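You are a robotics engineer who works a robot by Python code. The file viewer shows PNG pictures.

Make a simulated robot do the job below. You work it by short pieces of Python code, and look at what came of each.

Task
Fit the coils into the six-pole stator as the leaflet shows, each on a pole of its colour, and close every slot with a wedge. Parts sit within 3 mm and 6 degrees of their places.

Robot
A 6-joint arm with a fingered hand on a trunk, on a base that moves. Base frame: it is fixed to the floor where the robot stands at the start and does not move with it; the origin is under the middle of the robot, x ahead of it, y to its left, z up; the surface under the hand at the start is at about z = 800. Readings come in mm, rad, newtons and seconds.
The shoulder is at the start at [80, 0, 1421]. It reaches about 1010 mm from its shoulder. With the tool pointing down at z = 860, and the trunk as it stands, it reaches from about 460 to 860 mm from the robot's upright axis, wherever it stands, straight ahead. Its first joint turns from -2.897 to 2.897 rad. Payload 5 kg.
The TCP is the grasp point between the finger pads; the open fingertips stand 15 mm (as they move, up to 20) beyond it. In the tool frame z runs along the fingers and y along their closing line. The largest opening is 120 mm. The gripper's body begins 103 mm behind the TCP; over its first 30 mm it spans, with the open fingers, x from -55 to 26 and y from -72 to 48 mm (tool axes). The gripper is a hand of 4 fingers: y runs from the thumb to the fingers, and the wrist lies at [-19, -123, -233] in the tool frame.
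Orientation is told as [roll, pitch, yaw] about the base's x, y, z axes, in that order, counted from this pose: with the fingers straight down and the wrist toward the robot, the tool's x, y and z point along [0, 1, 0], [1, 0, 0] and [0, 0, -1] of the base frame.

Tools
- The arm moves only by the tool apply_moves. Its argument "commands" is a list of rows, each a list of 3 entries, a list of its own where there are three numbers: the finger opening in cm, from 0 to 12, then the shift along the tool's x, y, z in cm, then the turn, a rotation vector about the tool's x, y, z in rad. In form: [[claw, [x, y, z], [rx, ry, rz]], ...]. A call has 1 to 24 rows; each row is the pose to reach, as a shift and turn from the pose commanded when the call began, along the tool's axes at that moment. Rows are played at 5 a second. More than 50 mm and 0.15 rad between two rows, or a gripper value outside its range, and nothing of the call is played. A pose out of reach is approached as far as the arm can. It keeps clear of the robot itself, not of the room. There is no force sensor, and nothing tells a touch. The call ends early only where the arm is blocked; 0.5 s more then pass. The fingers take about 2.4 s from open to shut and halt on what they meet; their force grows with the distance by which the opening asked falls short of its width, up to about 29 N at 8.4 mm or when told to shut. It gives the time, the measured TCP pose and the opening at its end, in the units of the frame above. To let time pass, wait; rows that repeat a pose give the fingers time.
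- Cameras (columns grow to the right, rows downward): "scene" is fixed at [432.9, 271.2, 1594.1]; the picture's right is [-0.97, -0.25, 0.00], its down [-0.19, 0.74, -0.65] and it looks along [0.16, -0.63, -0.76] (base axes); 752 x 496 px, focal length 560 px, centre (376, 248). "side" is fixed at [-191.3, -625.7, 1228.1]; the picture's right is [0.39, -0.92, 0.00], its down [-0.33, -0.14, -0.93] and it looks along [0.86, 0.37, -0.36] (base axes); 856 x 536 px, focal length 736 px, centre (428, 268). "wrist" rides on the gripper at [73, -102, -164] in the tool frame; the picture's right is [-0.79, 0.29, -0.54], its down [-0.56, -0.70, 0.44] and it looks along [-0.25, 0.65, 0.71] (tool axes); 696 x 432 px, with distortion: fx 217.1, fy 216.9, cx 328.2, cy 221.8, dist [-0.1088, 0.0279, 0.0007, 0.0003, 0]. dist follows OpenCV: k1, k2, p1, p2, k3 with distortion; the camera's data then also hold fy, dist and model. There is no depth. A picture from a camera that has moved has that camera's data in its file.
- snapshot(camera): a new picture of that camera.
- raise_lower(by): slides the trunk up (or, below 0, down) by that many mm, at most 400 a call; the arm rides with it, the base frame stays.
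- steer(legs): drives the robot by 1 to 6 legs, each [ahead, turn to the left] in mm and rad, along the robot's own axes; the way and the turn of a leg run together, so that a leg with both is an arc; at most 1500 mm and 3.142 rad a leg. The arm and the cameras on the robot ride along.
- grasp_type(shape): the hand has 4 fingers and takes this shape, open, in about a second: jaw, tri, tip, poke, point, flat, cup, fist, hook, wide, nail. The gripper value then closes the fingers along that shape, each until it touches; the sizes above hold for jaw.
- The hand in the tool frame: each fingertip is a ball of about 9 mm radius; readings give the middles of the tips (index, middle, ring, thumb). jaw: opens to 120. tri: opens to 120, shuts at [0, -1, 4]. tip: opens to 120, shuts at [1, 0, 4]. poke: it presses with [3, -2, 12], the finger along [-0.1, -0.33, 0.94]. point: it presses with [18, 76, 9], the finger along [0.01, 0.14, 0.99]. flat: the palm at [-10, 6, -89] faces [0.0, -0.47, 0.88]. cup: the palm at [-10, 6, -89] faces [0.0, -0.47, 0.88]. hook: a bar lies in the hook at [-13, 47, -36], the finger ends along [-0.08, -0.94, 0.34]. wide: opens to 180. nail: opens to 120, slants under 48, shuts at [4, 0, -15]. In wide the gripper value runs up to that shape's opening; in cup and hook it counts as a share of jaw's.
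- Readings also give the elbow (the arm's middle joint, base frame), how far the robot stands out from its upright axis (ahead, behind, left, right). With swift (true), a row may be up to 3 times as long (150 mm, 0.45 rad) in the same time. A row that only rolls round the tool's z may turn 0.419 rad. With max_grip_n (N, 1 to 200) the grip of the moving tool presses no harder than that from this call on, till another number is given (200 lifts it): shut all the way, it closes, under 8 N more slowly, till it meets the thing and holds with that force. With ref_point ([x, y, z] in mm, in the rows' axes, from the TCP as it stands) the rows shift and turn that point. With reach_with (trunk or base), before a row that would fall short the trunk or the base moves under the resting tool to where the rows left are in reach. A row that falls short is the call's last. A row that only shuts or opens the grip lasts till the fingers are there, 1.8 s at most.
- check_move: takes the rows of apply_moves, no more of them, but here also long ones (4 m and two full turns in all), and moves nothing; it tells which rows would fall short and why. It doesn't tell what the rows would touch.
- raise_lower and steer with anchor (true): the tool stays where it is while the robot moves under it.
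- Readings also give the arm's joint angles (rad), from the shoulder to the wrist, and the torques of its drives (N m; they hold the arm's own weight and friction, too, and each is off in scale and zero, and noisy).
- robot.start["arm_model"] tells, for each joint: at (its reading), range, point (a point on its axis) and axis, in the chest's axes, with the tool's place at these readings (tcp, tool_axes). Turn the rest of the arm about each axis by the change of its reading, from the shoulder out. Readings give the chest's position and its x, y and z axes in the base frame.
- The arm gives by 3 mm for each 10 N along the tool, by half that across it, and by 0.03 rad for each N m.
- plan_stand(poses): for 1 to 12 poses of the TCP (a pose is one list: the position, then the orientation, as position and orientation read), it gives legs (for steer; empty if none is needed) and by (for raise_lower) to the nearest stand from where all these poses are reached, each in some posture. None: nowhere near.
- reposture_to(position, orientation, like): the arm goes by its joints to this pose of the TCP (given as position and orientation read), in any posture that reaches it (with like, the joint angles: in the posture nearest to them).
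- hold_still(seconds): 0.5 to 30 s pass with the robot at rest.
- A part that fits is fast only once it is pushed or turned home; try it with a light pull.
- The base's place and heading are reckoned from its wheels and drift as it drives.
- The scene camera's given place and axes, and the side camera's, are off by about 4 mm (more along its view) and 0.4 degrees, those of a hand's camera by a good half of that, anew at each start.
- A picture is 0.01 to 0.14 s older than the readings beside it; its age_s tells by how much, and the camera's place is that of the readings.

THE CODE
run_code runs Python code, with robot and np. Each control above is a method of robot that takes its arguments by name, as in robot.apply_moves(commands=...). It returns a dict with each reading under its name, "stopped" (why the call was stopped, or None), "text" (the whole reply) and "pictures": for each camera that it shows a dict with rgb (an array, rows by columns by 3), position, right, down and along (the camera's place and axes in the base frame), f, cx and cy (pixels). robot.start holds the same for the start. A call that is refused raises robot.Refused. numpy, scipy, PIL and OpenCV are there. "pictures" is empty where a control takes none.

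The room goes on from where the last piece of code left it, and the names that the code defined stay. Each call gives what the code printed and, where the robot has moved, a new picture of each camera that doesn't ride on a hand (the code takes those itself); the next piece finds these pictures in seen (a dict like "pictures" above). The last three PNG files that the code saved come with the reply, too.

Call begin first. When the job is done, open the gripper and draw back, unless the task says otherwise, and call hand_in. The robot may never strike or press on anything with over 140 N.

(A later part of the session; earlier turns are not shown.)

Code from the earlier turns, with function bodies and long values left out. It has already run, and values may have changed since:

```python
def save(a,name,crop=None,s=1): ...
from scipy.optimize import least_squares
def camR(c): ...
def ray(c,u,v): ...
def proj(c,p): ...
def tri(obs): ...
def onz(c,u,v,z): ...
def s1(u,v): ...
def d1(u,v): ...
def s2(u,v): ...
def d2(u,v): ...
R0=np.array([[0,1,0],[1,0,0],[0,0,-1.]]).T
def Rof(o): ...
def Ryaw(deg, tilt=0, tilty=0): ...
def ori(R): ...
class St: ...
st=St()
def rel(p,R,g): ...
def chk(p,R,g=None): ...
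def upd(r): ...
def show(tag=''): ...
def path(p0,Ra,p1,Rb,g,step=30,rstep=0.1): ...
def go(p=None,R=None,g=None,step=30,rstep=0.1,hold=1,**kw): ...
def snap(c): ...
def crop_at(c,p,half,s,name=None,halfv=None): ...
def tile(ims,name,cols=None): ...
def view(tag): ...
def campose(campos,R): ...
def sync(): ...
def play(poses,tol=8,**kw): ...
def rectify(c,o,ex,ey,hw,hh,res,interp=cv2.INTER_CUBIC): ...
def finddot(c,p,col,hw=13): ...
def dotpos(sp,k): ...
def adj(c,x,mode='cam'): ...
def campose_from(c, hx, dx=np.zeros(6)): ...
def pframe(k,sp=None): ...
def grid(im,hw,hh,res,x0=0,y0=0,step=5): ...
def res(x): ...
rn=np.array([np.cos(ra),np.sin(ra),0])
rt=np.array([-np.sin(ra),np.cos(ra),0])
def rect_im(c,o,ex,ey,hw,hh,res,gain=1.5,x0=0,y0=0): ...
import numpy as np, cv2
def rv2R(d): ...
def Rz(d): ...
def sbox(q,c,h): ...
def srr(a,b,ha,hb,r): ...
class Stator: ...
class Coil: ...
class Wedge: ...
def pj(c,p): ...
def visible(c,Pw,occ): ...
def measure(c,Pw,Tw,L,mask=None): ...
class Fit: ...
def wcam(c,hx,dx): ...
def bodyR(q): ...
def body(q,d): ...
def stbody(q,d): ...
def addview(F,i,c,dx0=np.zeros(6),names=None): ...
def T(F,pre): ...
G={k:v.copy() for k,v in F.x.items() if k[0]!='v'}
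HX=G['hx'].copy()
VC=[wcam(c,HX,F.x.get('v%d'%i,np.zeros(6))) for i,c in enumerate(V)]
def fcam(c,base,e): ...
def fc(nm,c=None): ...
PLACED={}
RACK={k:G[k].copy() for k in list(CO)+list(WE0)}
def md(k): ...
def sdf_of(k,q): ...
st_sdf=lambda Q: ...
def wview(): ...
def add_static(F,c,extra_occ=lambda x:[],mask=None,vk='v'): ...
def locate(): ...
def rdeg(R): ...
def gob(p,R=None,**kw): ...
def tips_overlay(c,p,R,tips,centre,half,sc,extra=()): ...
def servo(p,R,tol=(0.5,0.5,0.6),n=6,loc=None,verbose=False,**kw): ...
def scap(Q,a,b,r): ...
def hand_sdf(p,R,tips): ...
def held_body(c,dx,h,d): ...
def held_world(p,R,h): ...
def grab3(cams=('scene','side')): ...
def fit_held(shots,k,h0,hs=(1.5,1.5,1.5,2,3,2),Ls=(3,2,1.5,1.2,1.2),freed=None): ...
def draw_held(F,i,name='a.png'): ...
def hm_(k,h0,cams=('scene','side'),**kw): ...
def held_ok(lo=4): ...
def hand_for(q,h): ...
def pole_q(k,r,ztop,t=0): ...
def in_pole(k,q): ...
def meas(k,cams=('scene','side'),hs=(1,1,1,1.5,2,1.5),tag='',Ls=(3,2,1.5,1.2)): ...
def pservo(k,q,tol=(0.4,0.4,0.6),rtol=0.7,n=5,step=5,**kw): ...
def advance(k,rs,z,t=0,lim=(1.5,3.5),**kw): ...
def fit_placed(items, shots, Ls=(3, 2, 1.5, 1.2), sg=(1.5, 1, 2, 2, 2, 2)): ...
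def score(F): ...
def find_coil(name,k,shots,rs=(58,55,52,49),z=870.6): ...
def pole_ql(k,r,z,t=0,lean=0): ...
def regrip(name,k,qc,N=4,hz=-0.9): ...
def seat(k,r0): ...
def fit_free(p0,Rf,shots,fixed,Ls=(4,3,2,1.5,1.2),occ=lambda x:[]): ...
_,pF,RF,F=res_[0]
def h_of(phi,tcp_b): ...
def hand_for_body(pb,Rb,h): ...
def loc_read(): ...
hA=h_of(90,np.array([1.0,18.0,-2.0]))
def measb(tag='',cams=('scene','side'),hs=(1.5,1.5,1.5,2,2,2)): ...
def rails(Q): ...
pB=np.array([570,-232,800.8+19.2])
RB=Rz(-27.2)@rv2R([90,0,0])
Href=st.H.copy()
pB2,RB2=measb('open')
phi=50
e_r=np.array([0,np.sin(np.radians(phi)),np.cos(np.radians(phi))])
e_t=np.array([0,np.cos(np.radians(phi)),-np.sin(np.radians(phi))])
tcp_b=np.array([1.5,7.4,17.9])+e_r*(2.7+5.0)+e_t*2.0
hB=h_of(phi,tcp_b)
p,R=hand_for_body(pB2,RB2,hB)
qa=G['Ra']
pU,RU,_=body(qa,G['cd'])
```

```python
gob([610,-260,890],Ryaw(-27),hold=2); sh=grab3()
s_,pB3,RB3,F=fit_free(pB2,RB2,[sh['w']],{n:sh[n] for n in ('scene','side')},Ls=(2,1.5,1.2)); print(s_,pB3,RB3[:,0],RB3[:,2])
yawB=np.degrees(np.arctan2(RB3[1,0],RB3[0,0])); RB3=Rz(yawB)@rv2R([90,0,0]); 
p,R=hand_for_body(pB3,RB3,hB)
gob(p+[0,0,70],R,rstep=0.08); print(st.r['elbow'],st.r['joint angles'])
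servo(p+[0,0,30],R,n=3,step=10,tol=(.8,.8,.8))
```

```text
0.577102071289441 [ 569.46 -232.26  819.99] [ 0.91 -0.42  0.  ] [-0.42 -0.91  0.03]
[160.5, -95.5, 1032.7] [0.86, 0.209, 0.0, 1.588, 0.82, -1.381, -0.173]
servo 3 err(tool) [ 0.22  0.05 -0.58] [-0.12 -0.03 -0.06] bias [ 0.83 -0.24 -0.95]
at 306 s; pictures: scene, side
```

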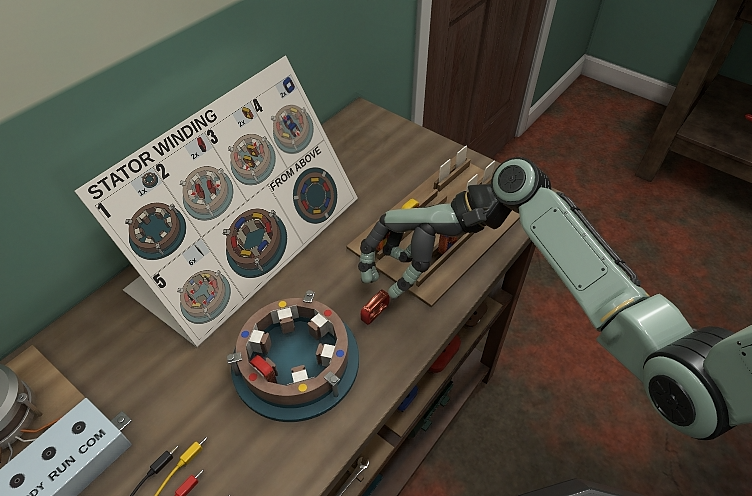

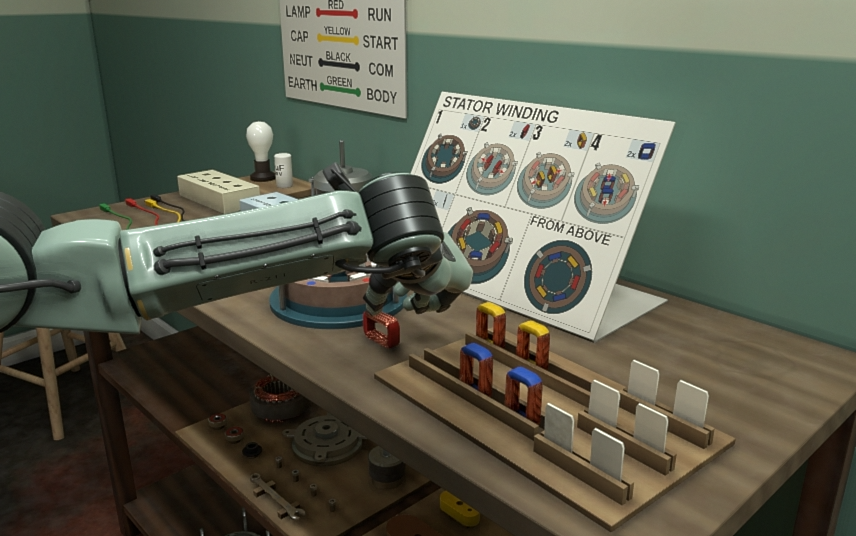

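```python
servo(p+[0,0,10],R,n=2,step=5,tol=(.8,.8,.8)); servo(p,R,n=4,step=4)
st.H=hB.copy(); print(hB); measb('open')
go(g=0.0,hold=6,max_grip_n=7); measb('shut'); print(st.r['fingertips'])
gob(st.tp+[0,0,6],step=2,hold=5); held_ok(); measb('lift'); go(hold=8); measb('wait'); draw_held(st.F,0);
```

```text
servo 2 err(tool) [0.11 0.1  0.64] [-0.06 -0.05 -0.02] bias [-0.07 -0.17 -0.83]
servo 3 err(tool) [0.37 0.47 0.53] [-0.1  -0.03 -0.02] bias [-0.32 -0.44  0.03]
[ -1.5  -15.95  -5.66   0.     0.    50.  ]
open centre [ 569.15 -232.46  819.47] n [ 0.9  -0.43 -0.03] u [-0.43 -0.9   0.04] h [ -2.55 -16.09  -4.57  -2.02   0.69  47.8 ] score 0.55 [(57, 0.2), (60, 0.23), (40, 0.19)]
shut centre [ 569.65 -232.72  819.97] n [ 0.9  -0.44 -0.02] u [-0.44 -0.9   0.01] h [ -2.5  -16.41  -4.85  -2.08  -0.08  49.43] score 0.64 [(47, 0.13), (58, 0.23), (34, 0.14)]
[[11.1, 14.1, 5.7], [-12.0, 12.9, 5.6], [-32.2, -6.1, -77.3], [0.5, -17.5, 2.8]]
lift centre [ 568.1 -232.6  823. ] n [ 0.9  -0.43 -0.04] u [-0.43 -0.9   0.06] h [ -2.4  -17.2   -4.88  -2.68   1.23  46.94] score 0.69 [(46, 0.07), (54, 0.16), (46, 0.21)]
wait centre [ 568.05 -232.64  822.73] n [ 0.9  -0.43 -0.04] u [-0.43 -0.9   0.06] h [ -2.38 -17.31  -4.95  -2.85   1.4   46.69] score 0.69 [(46, 0.08), (53, 0.24), (46, 0.16)]
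at 317 s; pictures: scene, side, a.png
```

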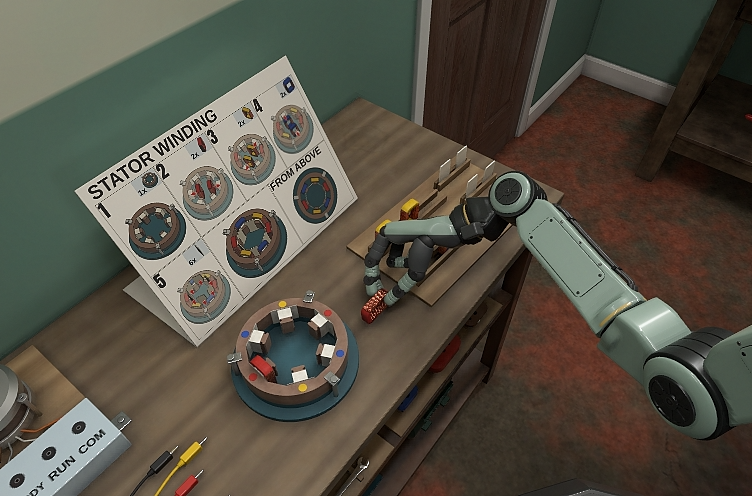

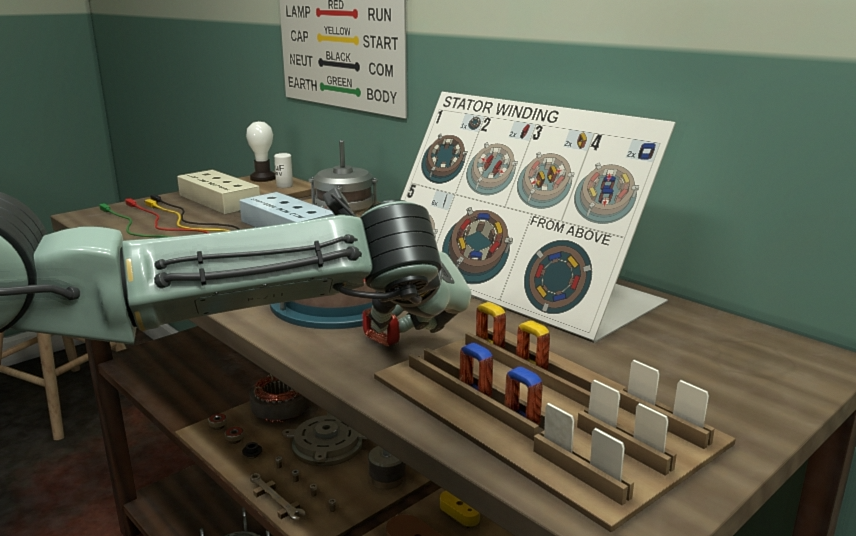

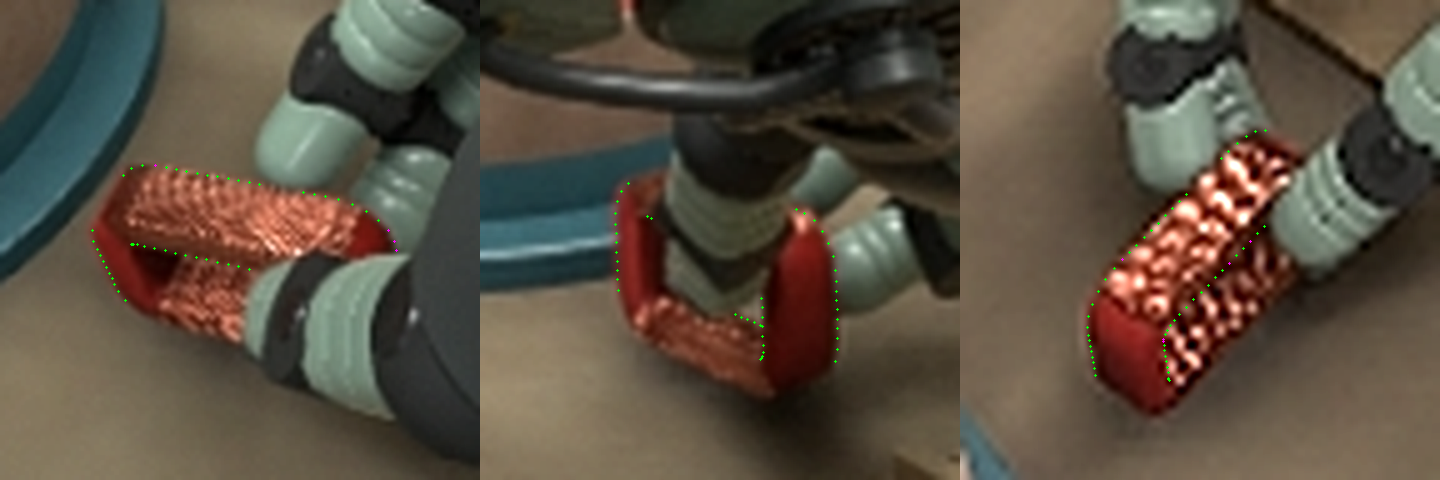

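```python
gob(st.tp+[0,0,20],step=4); 
cs=[np.array([562,-246,846.]),np.array([538,-280,858.]),np.array([512,-326,862.])]
for c_,roll in zip(cs,(60,30,0)):
    p,R=hand_for_body(c_,Rz(-27.1)@rv2R([roll,0,0]),st.H); gob(p,R,step=6,rstep=0.04,hold=2); held_ok(); measb('roll%d'%roll); print(st.r['elbow'],st.r['joint angles'])
draw_held(st.F,0);
```

```text
roll60 centre [ 561.92 -244.77  845.52] n [ 0.9  -0.44  0.  ] u [-0.39 -0.78  0.5 ] h [ -2.06 -17.06  -4.98  -2.32   1.75  46.58] score 0.69 [(52, 0.16), (62, 0.19), (86, 0.15)]
[149.0, -53.5, 1022.8] [0.679, 0.12, 0.0, 1.758, 0.354, -1.251, -0.169]
roll30 centre [ 537.89 -278.51  857.88] n [ 0.89 -0.45  0.01] u [-0.24 -0.46  0.85] h [ -2.11 -17.1   -5.36  -1.8    1.16  47.66] score 0.76 [(49, 0.12), (49, 0.09), (107, 0.14)]
[150.7, -36.4, 1017.9] [0.459, 0.094, 0.0, 1.859, -0.223, -1.269, -0.126]
roll0 centre [ 512.82 -325.2   860.75] n [ 0.9  -0.44 -0.02] u [ 0.02 -0.01  1.  ] h [ -1.49 -17.28  -5.86  -0.04   1.17  47.74] score 0.60 [(47, 0.09), (17, 0.51), (111, 0.23)]
[149.6, -20.4, 1018.0] [0.283, 0.089, 0.0, 1.696, -0.822, -1.19, -0.056]
at 328 s; pictures: scene, side, a.png
```

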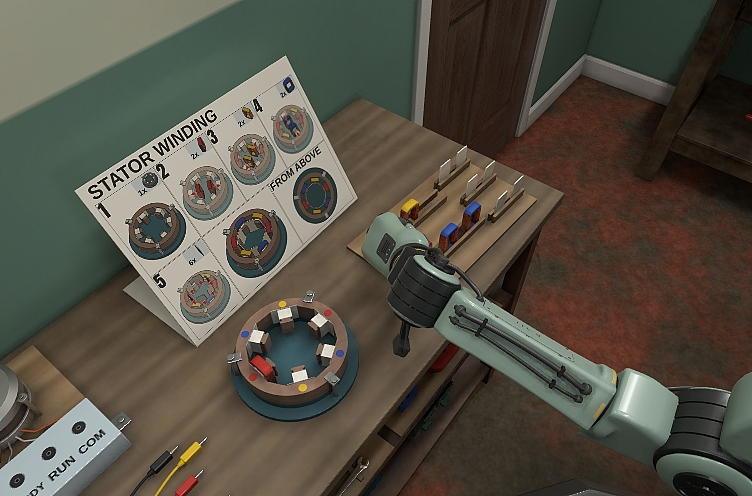

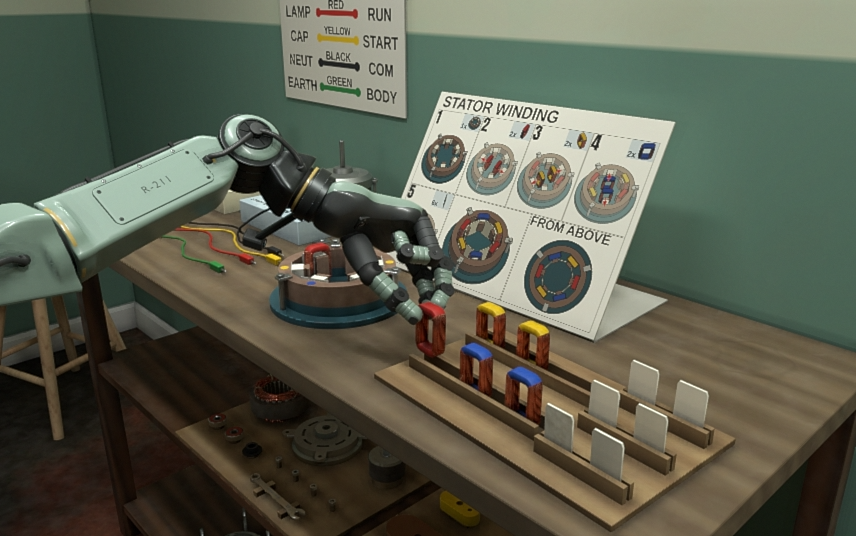

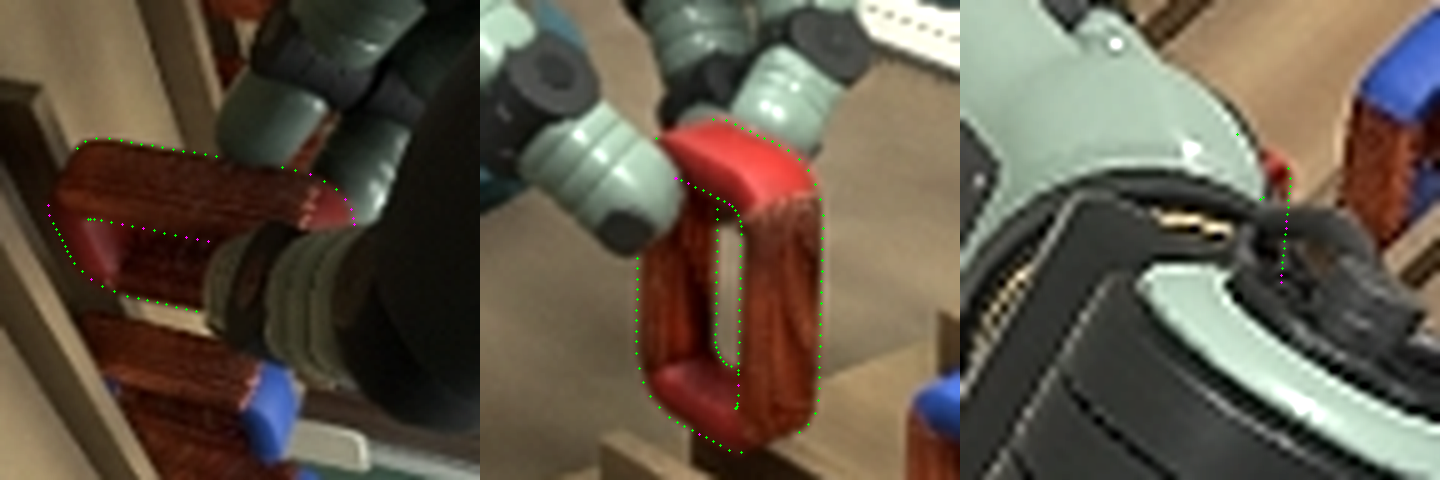

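```python
RU=Rz(-27.1); pU=np.array([509.0,-332.0,837.4])
def bservo(c_,Rb,n=4,tol=0.6,step=4,Href=None):
    for i in range(n):
        p,R=hand_for_body(c_,Rb,st.H if Href is None else Href); gob(p,R,step=step,rstep=0.03,hold=2); measb('',cams=('side',))
        bot=st.pb-st.Rb[:,2]*28-(c_-Rb[:,2]*28); er_=rdeg(st.Rb@Rb.T); print('   bottom err',Rb.T@bot,er_)
        if abs(bot@Rb[:,0])<tol and np.abs(er_).max()<1.2: break
        st.b=st.b+np.clip(st.lp-p,-1.5,1.5)*0.6
bservo(pU+[0,0,20],RU)
Href=st.H.copy()
for dz in (14,8,3): bservo(pU+[0,0,dz],RU,n=1,step=3,Href=Href)
draw_held(st.F,0);
```

```text
centre [ 508.61 -331.11  855.92] n [ 0.9  -0.45  0.01] u [-0.01  0.    1.  ] h [ -1.82 -16.88  -5.68   0.38   0.58  47.65] score 0.60 [(52, 0.12), (100, 0.26)]
   bottom err [-0.58  0.61 -1.48] [-0.18 -0.32  0.62]
 centre [ 508.68 -331.85  853.61] n [ 0.88 -0.48 -0.04] u [ 0.04 -0.01  1.  ] h [ -1.22 -17.69  -4.87   0.01   4.1   47.05] score 0.64 [(50, 0.12), (103, 0.19)]
   bottom err [-1.53 -0.28  2.24] [ 0.58  2.4  -1.48]
 centre [ 508.15 -331.93  848.01] n [ 0.87 -0.49 -0.05] u [ 0.05 -0.01  1.  ] h [ -0.48 -17.68  -5.95  -0.1    4.45  47.08] score 0.43 [(36, 0.23), (84, 0.27)]
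   bottom err [-2.16 -0.64  2.65] [ 0.65  2.8  -2.04]
 centre [ 508.86 -332.92  837.66] n [ 0.87 -0.49 -0.  ] u [0.02 0.04 1.  ] h [ -0.99 -16.07  -5.09  -1.2    1.87  45.32] score 0.41 [(19, 0.28), (59, 0.3)]
   bottom err [ 0.19 -2.04 -2.72] [-2.03  1.24 -1.93]
at 332 s; pictures: scene, side, a.png
```

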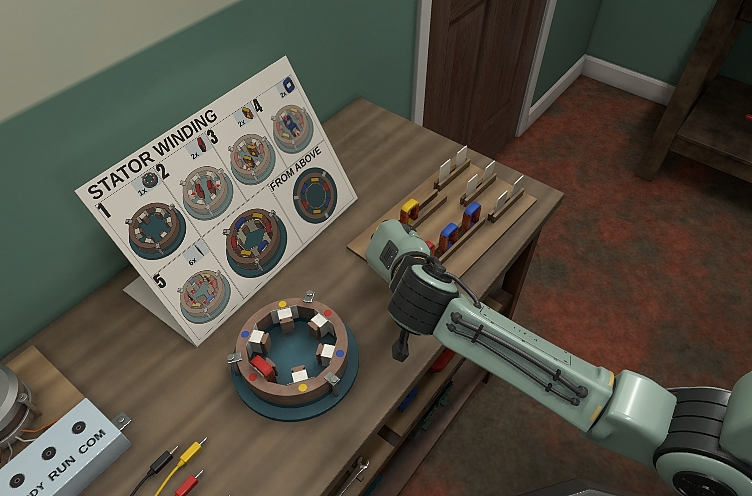

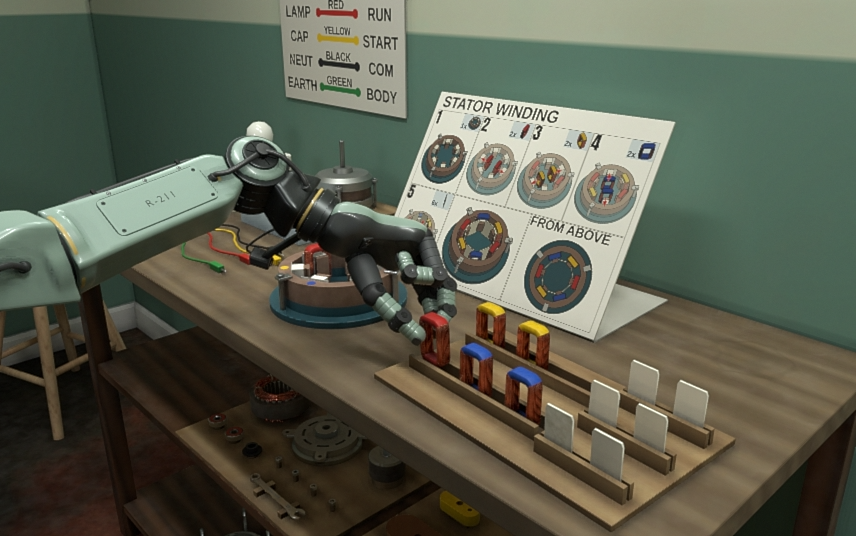

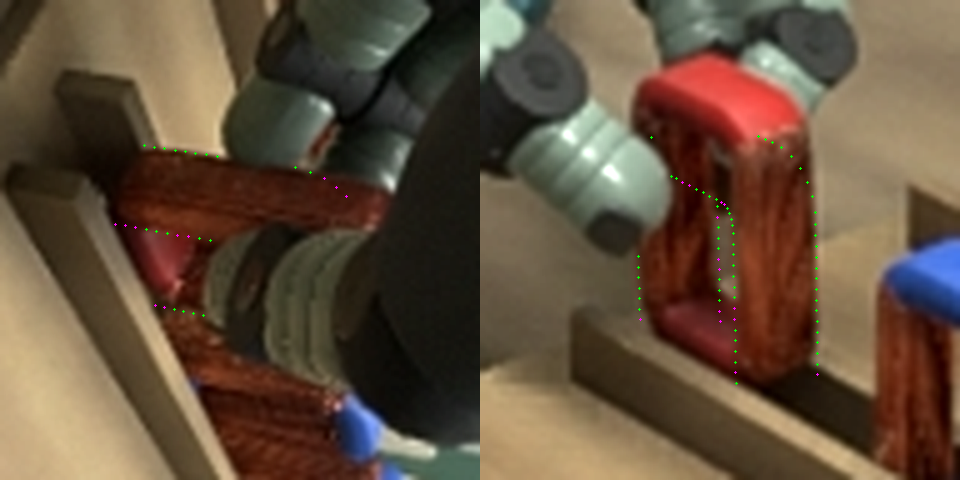

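```python
sh=grab3(('side',)); res_=[]
for dz in (11,14,16):
  for dyaw in (0,-4,4):
    c_=pU+[0,0,dz+1]; Rb=Rz(-27.1+dyaw); Hf=st.mR@R0; top=c_+Rb[:,2]*G['cd'][1]
    h0=np.r_[Hf.T@(top-st.lp),0,0,0]; 
    o=least_squares(lambda a:rdeg(bodyR(np.r_[0,0,0,a]).T@Hf.T@Rb),[0,0,47.]); h0[3:]=o.x
    F=fit_held([sh],'Ra',h0,hs=(2,2,2,3,3,3)); res_.append((score(F),F))
res_.sort(key=lambda a:-a[0])
for s_,F in res_[:3]:
    pb,Rb,_=held_body(sh['w'],F.x['v0'],F.x['h'],G['cd']); print(round(s_,2),RU.T@(pb-pU),rdeg(RU.T@Rb),F.x['h'])
F=res_[0][1]; st.H=F.x['h'].copy(); pb,Rb,_=held_body(sh['w'],F.x['v0'],F.x['h'],G['cd']); cc=wcam(sh['w'],HX,F.x['v0'])
print([Rb.T@(cc['tp']+cc['tR']@t-pb) for t in sh['w']['tips']]); draw_held(F,0)
# rail gap from the earlier survey pictures
tile([rect_im(VC[i],np.r_[pU[:2],823],-rt,rn,40,18,0.12) for i in (16,22)],'b.png')
```

```text
0.65 [ 0.22 -0.07 12.9 ] [-1.84 -1.51 -0.96] [ -1.92 -24.91   3.74  -0.98  -0.19  45.88]
0.65 [ 0.24 -0.04 12.9 ] [-1.84 -1.56 -0.87] [ -1.98 -24.89   3.82  -0.9   -0.3   45.88]
0.64 [ 0.22 -0.08 12.91] [-1.83 -1.49 -1.08] [ -1.94 -24.92   3.76  -1.09  -0.07  45.9 ]
[array([13.95, 18.53, -1.4 ]), array([12.55,  4.27, 14.9 ]), array([-2.72, 48.2 , 86.73]), array([-14.97,  12.82,   6.48])]
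at 332 s; pictures: a.png, b.png
```

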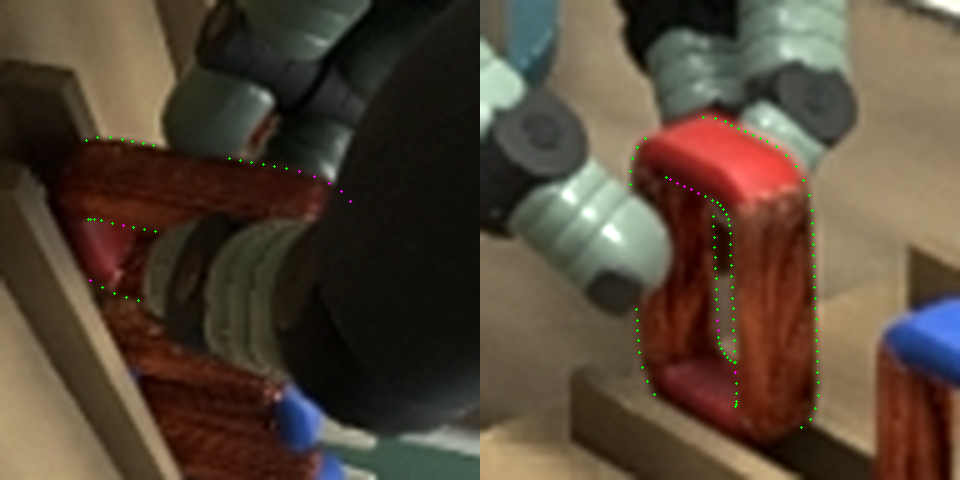

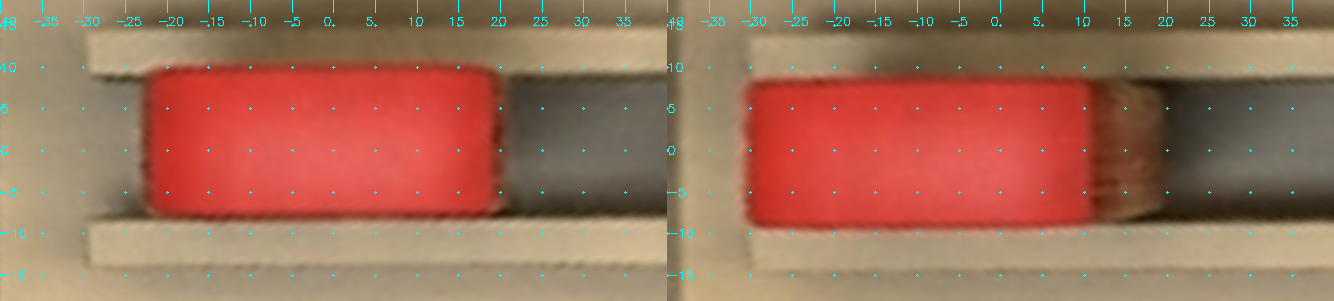

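```python
measb('',cams=('side',)); Href=st.H.copy(); pt=st.tp.copy()
for dz in (1.5,3.5,5.5,8,10.5,12.5):
    gob(pt-[0,0,dz]-rn*0.3,step=1.5,hold=2); measb('%g'%dz,cams=('side',))
    if np.abs(st.H-Href)[:3].max()>1.6: print('shift'); break
```

```text
centre [ 509.2  -332.13  850.29] n [ 0.88 -0.47  0.03] u [-0.01  0.04  1.  ] h [ -2.   -24.85   3.82  -1.    -0.13  45.94] score 0.63 [(25, 0.16), (94, 0.17)]
1.5 centre [ 509.03 -330.98  848.36] n [ 0.88 -0.47  0.01] u [-0.    0.01  1.  ] h [ -1.13 -24.69   2.35  -0.8    0.89  47.47] score 0.62 [(27, 0.13), (87, 0.18)]
3.5 centre [ 509.03 -331.67  846.96] n [ 0.88 -0.47  0.02] u [-0.    0.04  1.  ] h [ -1.3  -25.25   2.86  -1.07   0.4   46.01] score 0.68 [(23, 0.09), (88, 0.17)]
5.5 centre [ 509.41 -332.03  844.97] n [ 0.88 -0.47  0.01] u [0.   0.03 1.  ] h [ -1.23 -25.03   2.59  -0.55   0.57  46.12] score 0.61 [(22, 0.13), (83, 0.15)]
8 centre [ 509.53 -332.38  843.3 ] n [ 0.89 -0.46 -0.01] u [0.02 0.02 1.  ] h [ -0.07 -25.84   2.41   0.51   1.01  46.14] score 0.59 [(18, 0.13), (81, 0.2)]
shift
at 335 s; pictures: scene, side
```

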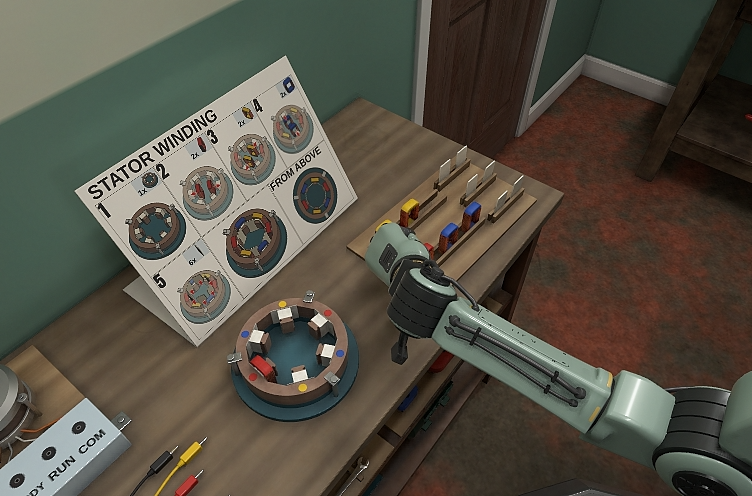

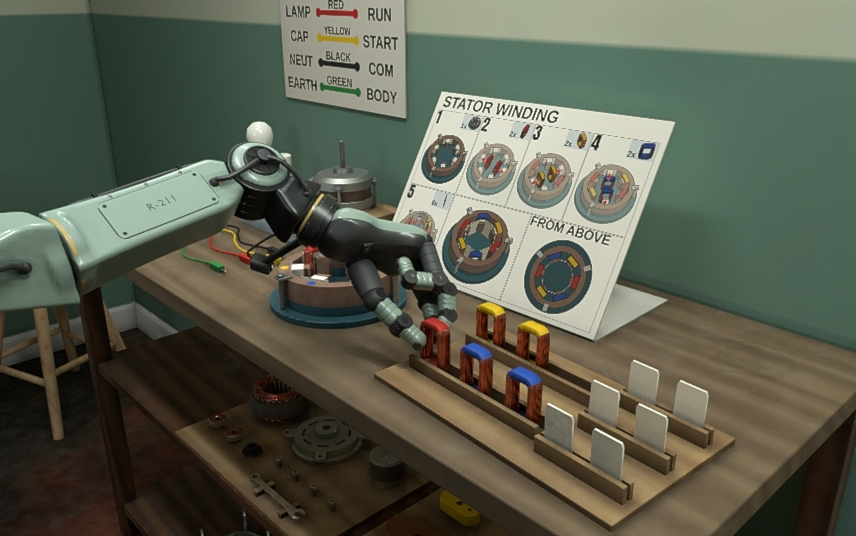

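```python
for dz in (11,13.3):
    gob(pt-[0,0,dz]-rn*0.3,step=1.5,hold=2); measb('%g'%dz,cams=('side',))
go(g=3.2,hold=3); measb('open',cams=('side',))
gob(st.tp+[0,0,20]+rt*12,step=6); gob(st.tp+[0,0,50],step=15); gob([530,-335,925],Ryaw(-27),rstep=0.1,hold=2)
a=grab3(); F=fit_placed({'Ra':np.r_[st.pb[:2],867.2,-27.1,0,0]},[a]); RACK['Ra']=F.x['Ra'].copy(); print(RACK['Ra'],score(F))
```

```text
11 centre [ 509.59 -332.83  840.93] n [ 0.89 -0.46 -0.01] u [0.02 0.02 1.  ] h [ -0.28 -25.8    2.83   0.69   0.69  45.99] score 0.64 [(15, 0.13), (74, 0.16)]
13.3 centre [ 509.03 -332.35  838.65] n [ 0.89 -0.45 -0.01] u [0.02 0.03 1.  ] h [ -0.04 -25.57   2.73   0.9    0.44  45.48] score 0.61 [(12, 0.08), (71, 0.18)]
open centre [ 508.76 -332.96  838.36] n [ 0.91 -0.42  0.  ] u [-0.  0.  1.] h [ -0.24 -26.63   1.15   2.5   -1.54  47.66] score 0.48 [(30, 0.2), (84, 0.3)]
[ 508.94 -333.58  867.63  -26.16   -0.      0.97] 0.6381897546841988
at 344 s; pictures: scene, side
```

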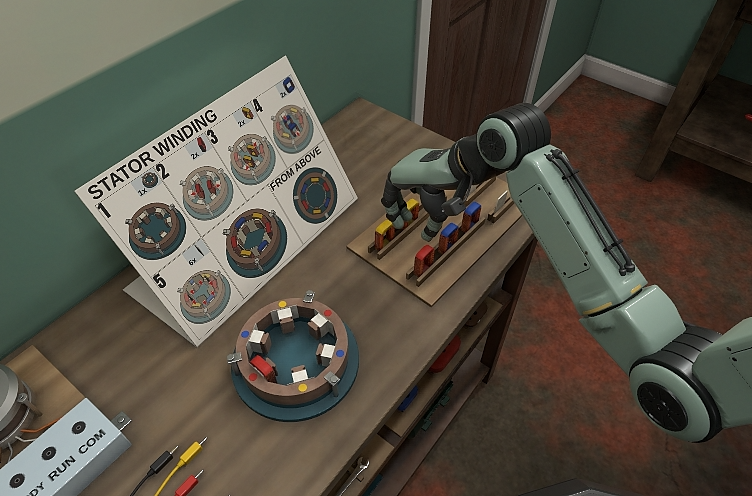

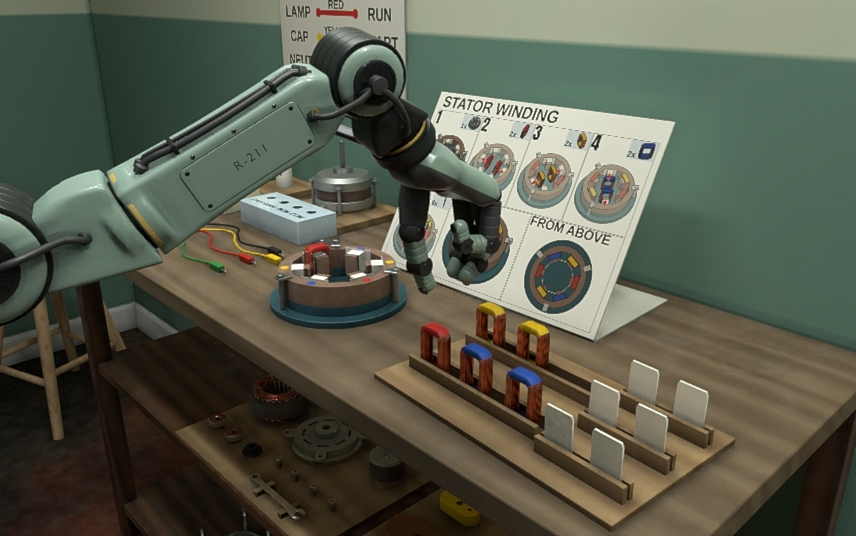

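```python
def pick_coil(name,depth=2.4,N=6.5):
    q=RACK[name].copy(); q[2]=867.3; q[4:]=0; R=Ryaw(q[3]); pg=q[:3]+R@[0.4,1.2,0]-[0,0,depth]
    gob([st.tp[0],st.tp[1],max(st.tp[2],915)]); gob(pg+[0,0,50],R,g=3.0); servo(pg+[0,0,20],R,n=2,tol=(.8,.8,.8),step=10); servo(pg,R,step=7,n=5,tol=(.7,.7,.5))
    RACK.pop(name); st.k=name; st.H=np.array([-1.5,-.4,depth,0,0,0]); pg=st.tp.copy()
    go(g=0.0,hold=6,max_grip_n=N); st.H=hm_(name,st.H)
    gob(pg+[0,0,6],step=2,hold=6); st.H=hm_(name,st.H); h1=st.H.copy()
    pb=st.p.copy(); play([(pb+rt*a+[0,0,b],st.R,0.0) for a,b in ((4,0),(-4,0),(4,3),(-4,-2),(0,3),(0,-2),(0,3),(0,0),(0,0),(0,0))]); st.H=hm_(name,st.H)
    if abs(st.H[2]-h1[2])>0.9 or st.H[2]<1.0: raise RuntimeError('creep')
    gob(pg+[0,0,22],step=4,hold=2); gob(pg+[0,0,72],step=8,hold=2); held_ok(); st.H=hm_(name,st.H)
def carry(k):
    yaw=pole_q(k,0,0)[3]; y0=np.degrees(ori(st.tR)[2]); p0=st.tp.copy(); p1=np.array([668,-113,936.])
    for f in (0.33,0.67,1):
        gob(p0+(p1-p0)*f,Ryaw(y0+(np.clip(yaw,-45,0)-y0)*f),step=12,rstep=0.04); held_ok()
    meas(k,tag='over')
    p,R=hand_for(pole_q(k,0,928),st.H); gob(p,R,step=8,rstep=0.05); held_ok(); meas(k)
    p,R=hand_for(pole_q(k,12,890),st.H); gob(p,R,step=8,rstep=0.05); held_ok(); meas(k)
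K=4; pick_coil('Ra'); carry(K); pservo(K,pole_q(K,26,873.6),n=5); draw_held(st.F,0);
```

```text
servo 2 err(tool) [ 0.14 -0.33 -0.22] [ 0.28 -0.37 -0.32] bias [-0.13  0.49 -0.81]
servo 2 err(tool) [-0.1   0.04 -0.44] [ 0.33 -0.29 -0.36] bias [-0.13  0.39 -1.51]
t 351.5 open 9.5 h [-0.74 -0.06  2.66  1.77  0.75  0.32] world [ 509.43 -333.47  867.81  -24.74    0.62    0.71] [(46, 0.07), (50, 0.12), (64, 0.24)]
t 353.4 open 9.5 h [-0.9   0.37  3.01  1.88  0.99 -0.39] world [ 509.37 -333.41  873.82  -24.56    0.86    0.01] [(52, 0.11), (61, 0.21), (80, 0.24)]
t 355.5 open 9.5 h [-0.88  0.32  3.    2.31  0.79 -0.27] world [ 510.03 -332.98  875.56  -24.18    0.67    0.13] [(56, 0.12), (59, 0.21), (85, 0.26)]
t 358.9 open 9.2 h [-0.97  0.37  2.85  2.55  1.15  1.03] world [ 509.06 -334.17  940.66  -23.88    1.02    1.42] [(73, 0.08), (74, 0.12), (105, 0.29)]
over pole r,t,z,yaw,lean,roll [  1.45  -3.19 937.29 -60.79   1.07   0.61] h [-1.32  0.31  2.86  1.48  0.29  1.37] [(71, 0.12), (69, 0.15), (102, 0.22)]
 pole r,t,z,yaw,lean,roll [  0.52  -0.08 928.56  -0.05  -1.35  -1.98] h [-1.69  0.43  3.54  1.75  1.73 -0.66] [(73, 0.15), (55, 0.23), (107, 0.22)]
 pole r,t,z,yaw,lean,roll [ 12.45   1.02 889.27  -0.63   0.47  -1.07] h [-1.75  0.81  3.39  1.14  1.42 -1.47] [(73, 0.12), (56, 0.16), (83, 0.22)]
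 pole r,t,z,yaw,lean,roll [ 26.66   0.19 873.69  -0.41   0.56   0.26] h [-1.65  0.83  3.2   0.86  1.1  -1.27] [(57, 0.05), (57, 0.19), (40, 0.17)]
 pole r,t,z,yaw,lean,roll [ 26.73  -0.74 873.62  -0.36   0.37  -0.21] h [-1.78  0.75  3.11  0.91  0.79 -1.23] [(60, 0.07), (55, 0.16), (40, 0.21)]
 pole r,t,z,yaw,lean,roll [ 25.94  -0.17 873.66  -0.01   0.2   -0.05] h [-1.66  0.81  3.    1.26  0.94 -1.16] [(59, 0.08), (56, 0.2), (40, 0.18)]
at 374 s; pictures: scene, side, a.png
```

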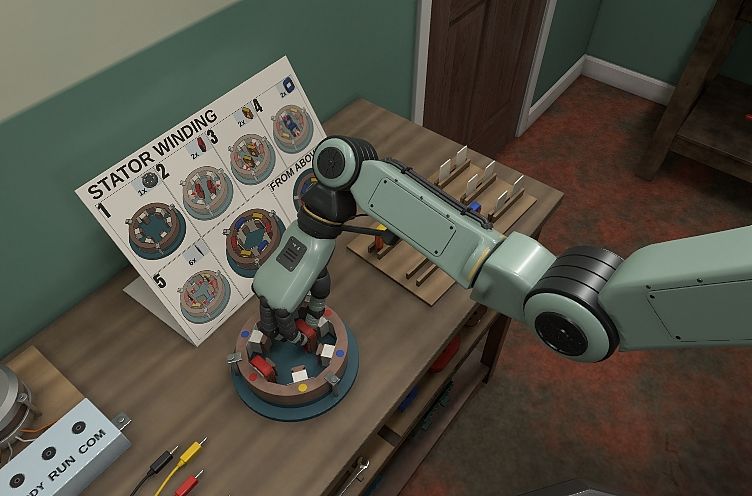

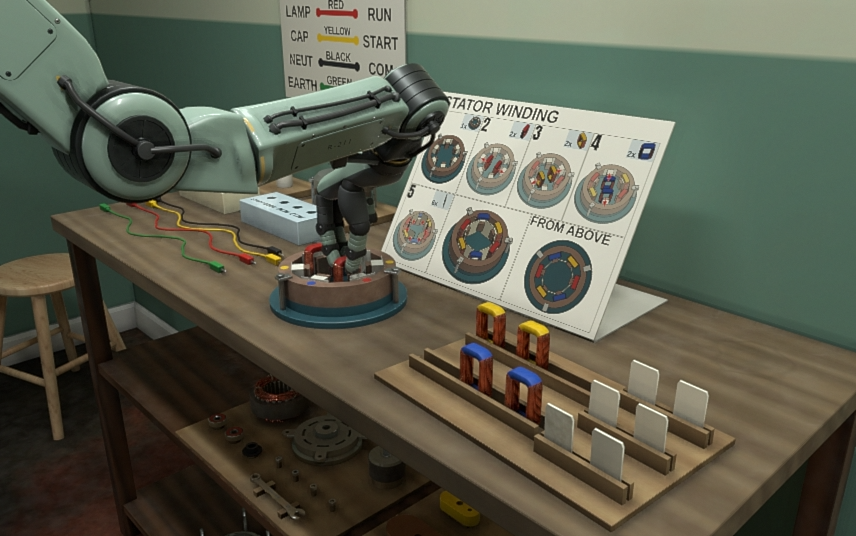

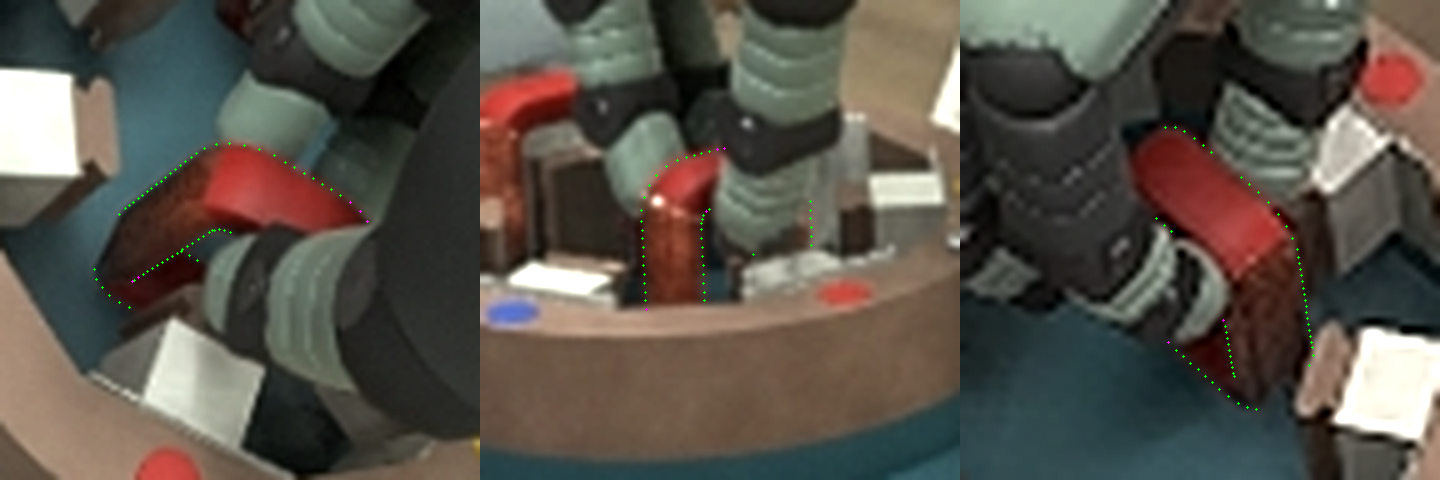

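```python
ok=advance(K,[30,33,36,40,44,47,50,52.5,55,56.5],874.7); draw_held(st.F,0); print(st.r['fingertips'])
```

```text
r30 pole r,t,z,yaw,lean,roll [ 29.03  -0.92 874.47   1.18   0.83   0.21] h [-1.84  0.67  2.97  2.47  0.41 -0.8 ] [(62, 0.09), (57, 0.15), (40, 0.15)]
r33 pole r,t,z,yaw,lean,roll [ 33.46   0.18 874.09   1.75   1.01   0.67] h [-1.89  0.58  2.87  3.05  0.23 -0.33] [(58, 0.08), (61, 0.19), (34, 0.15)]
r36 pole r,t,z,yaw,lean,roll [ 35.71   0.83 874.83   0.06   0.39   1.38] h [-1.77  0.19  3.24  1.32  0.84  0.39] [(59, 0.16), (58, 0.16), (38, 0.29)]
r40 pole r,t,z,yaw,lean,roll [ 39.27   1.27 874.73   0.77   0.44   1.74] h [-1.72  0.05  3.13  2.01  0.8   0.74] [(57, 0.16), (62, 0.18), (36, 0.22)]
r44 pole r,t,z,yaw,lean,roll [ 44.09   0.53 875.     0.95   0.33   1.4 ] h [-1.53  0.14  2.83  2.21  0.9   0.41] [(53, 0.1), (59, 0.23), (34, 0.24)]
r47 pole r,t,z,yaw,lean,roll [ 46.89   0.9  875.48   0.33  -0.01   1.39] h [-1.57  0.4   2.98  1.58  1.25  0.39] [(48, 0.09), (59, 0.27), (33, 0.17)]
r50 pole r,t,z,yaw,lean,roll [ 49.87   0.27 875.24  -0.1   -0.04   0.82] h [-1.54  0.32  2.75  1.21  1.26 -0.2 ] [(47, 0.09), (55, 0.3), (33, 0.29)]
r52.5 pole r,t,z,yaw,lean,roll [ 52.69  -0.04 875.06   0.64  -0.06   0.35] h [-1.32  0.31  2.56  1.94  1.28 -0.63] [(42, 0.05), (51, 0.29), (30, 0.16)]
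r55 pole r,t,z,yaw,lean,roll [ 55.14   0.16 874.17   0.47   1.63  -0.08] h [-1.65  0.42  2.73  1.75 -0.38 -1.09] [(41, 0.07), (51, 0.34), (29, 0.19)]
r56.5 pole r,t,z,yaw,lean,roll [ 56.09  -0.31 873.8   -0.64   2.26  -0.58] h [-1.81  0.31  2.47  0.64 -1.07 -1.55] [(41, 0.08), (49, 0.24), (26, 0.15)]
[[11.9, 12.6, 5.2], [-11.1, 13.2, 3.9], [-33.4, -4.8, -77.7], [0.7, -17.1, 4.2]]
at 384 s; pictures: scene, side, a.png
```

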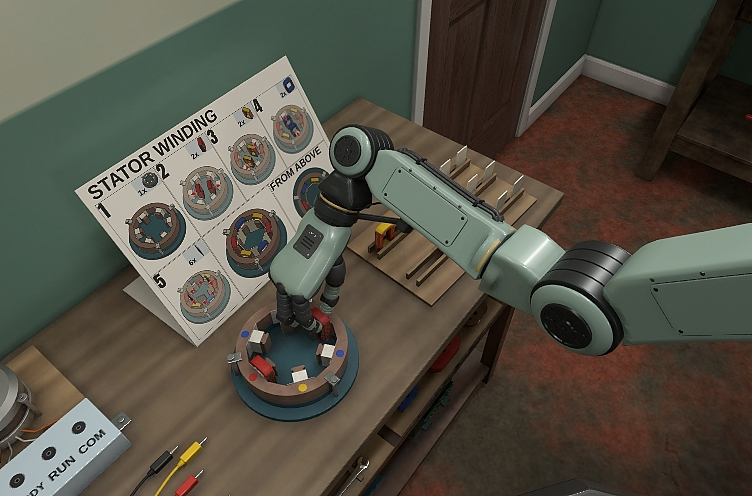

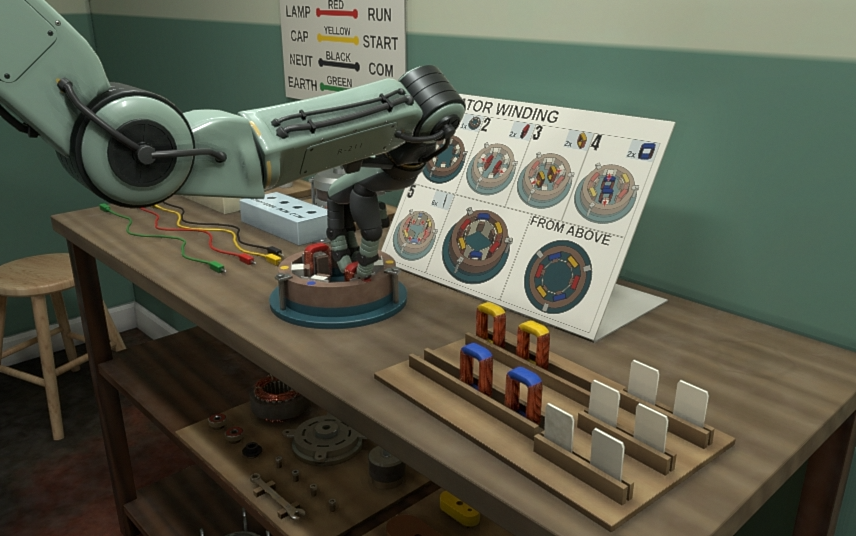

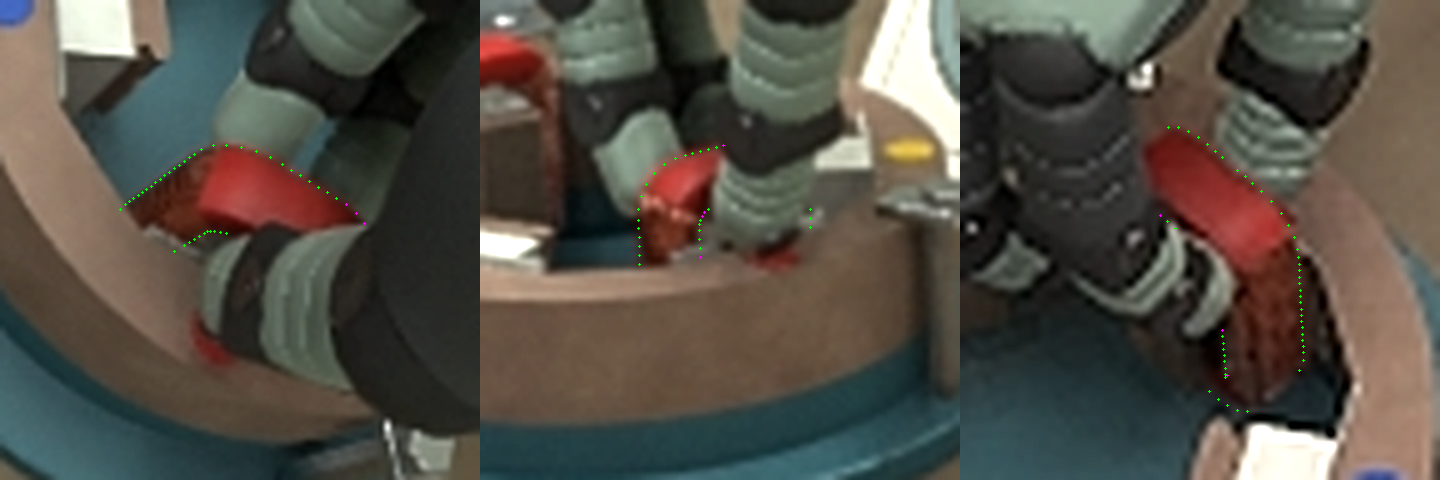

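```python
def look(k,name,rs=(57.5,55.5,53.5,51)):
    gob(st.tp+[0,0,32],step=6)
    O,er,et=pframe(k); shots=[]
    for yaw,p in LOOKS[k]:
        gob(p,Ryaw(yaw),hold=2); shots.append(grab3())
    q=find_coil(name,k,shots,rs=rs,z=869.5); PLACED[name]=q; F=st.F; tile(draw_held(F,0,None)[:1]+draw_held(F,len(shots)-1,None),'a.png',4); return q
LOOKS={4:[(0,[700,-190,915]),(-70,[630,-240,915])],1:[(20,[690,-120,915]),(-10,[680,-200,925])],5:[(-75,[640,-190,915]),(-20,[700,-230,915])],2:[(40,[700,-110,915]),(-10,[680,-200,925])],0:[(-50,[690,-150,915]),(-10,[690,-210,925])],3:[(60,[660,-70,915]),(-10,[660,-220,925])]}
gob(st.tp+[0,0,-0.7],step=1,hold=1); go(g=2.2,hold=3); qc=look(K,'Ra')
```

```text
Ra score 0.65 [ 56.34  -0.8  869.78   0.66  -1.06  -1.45]
at 394 s; pictures: scene, side, a.png
```

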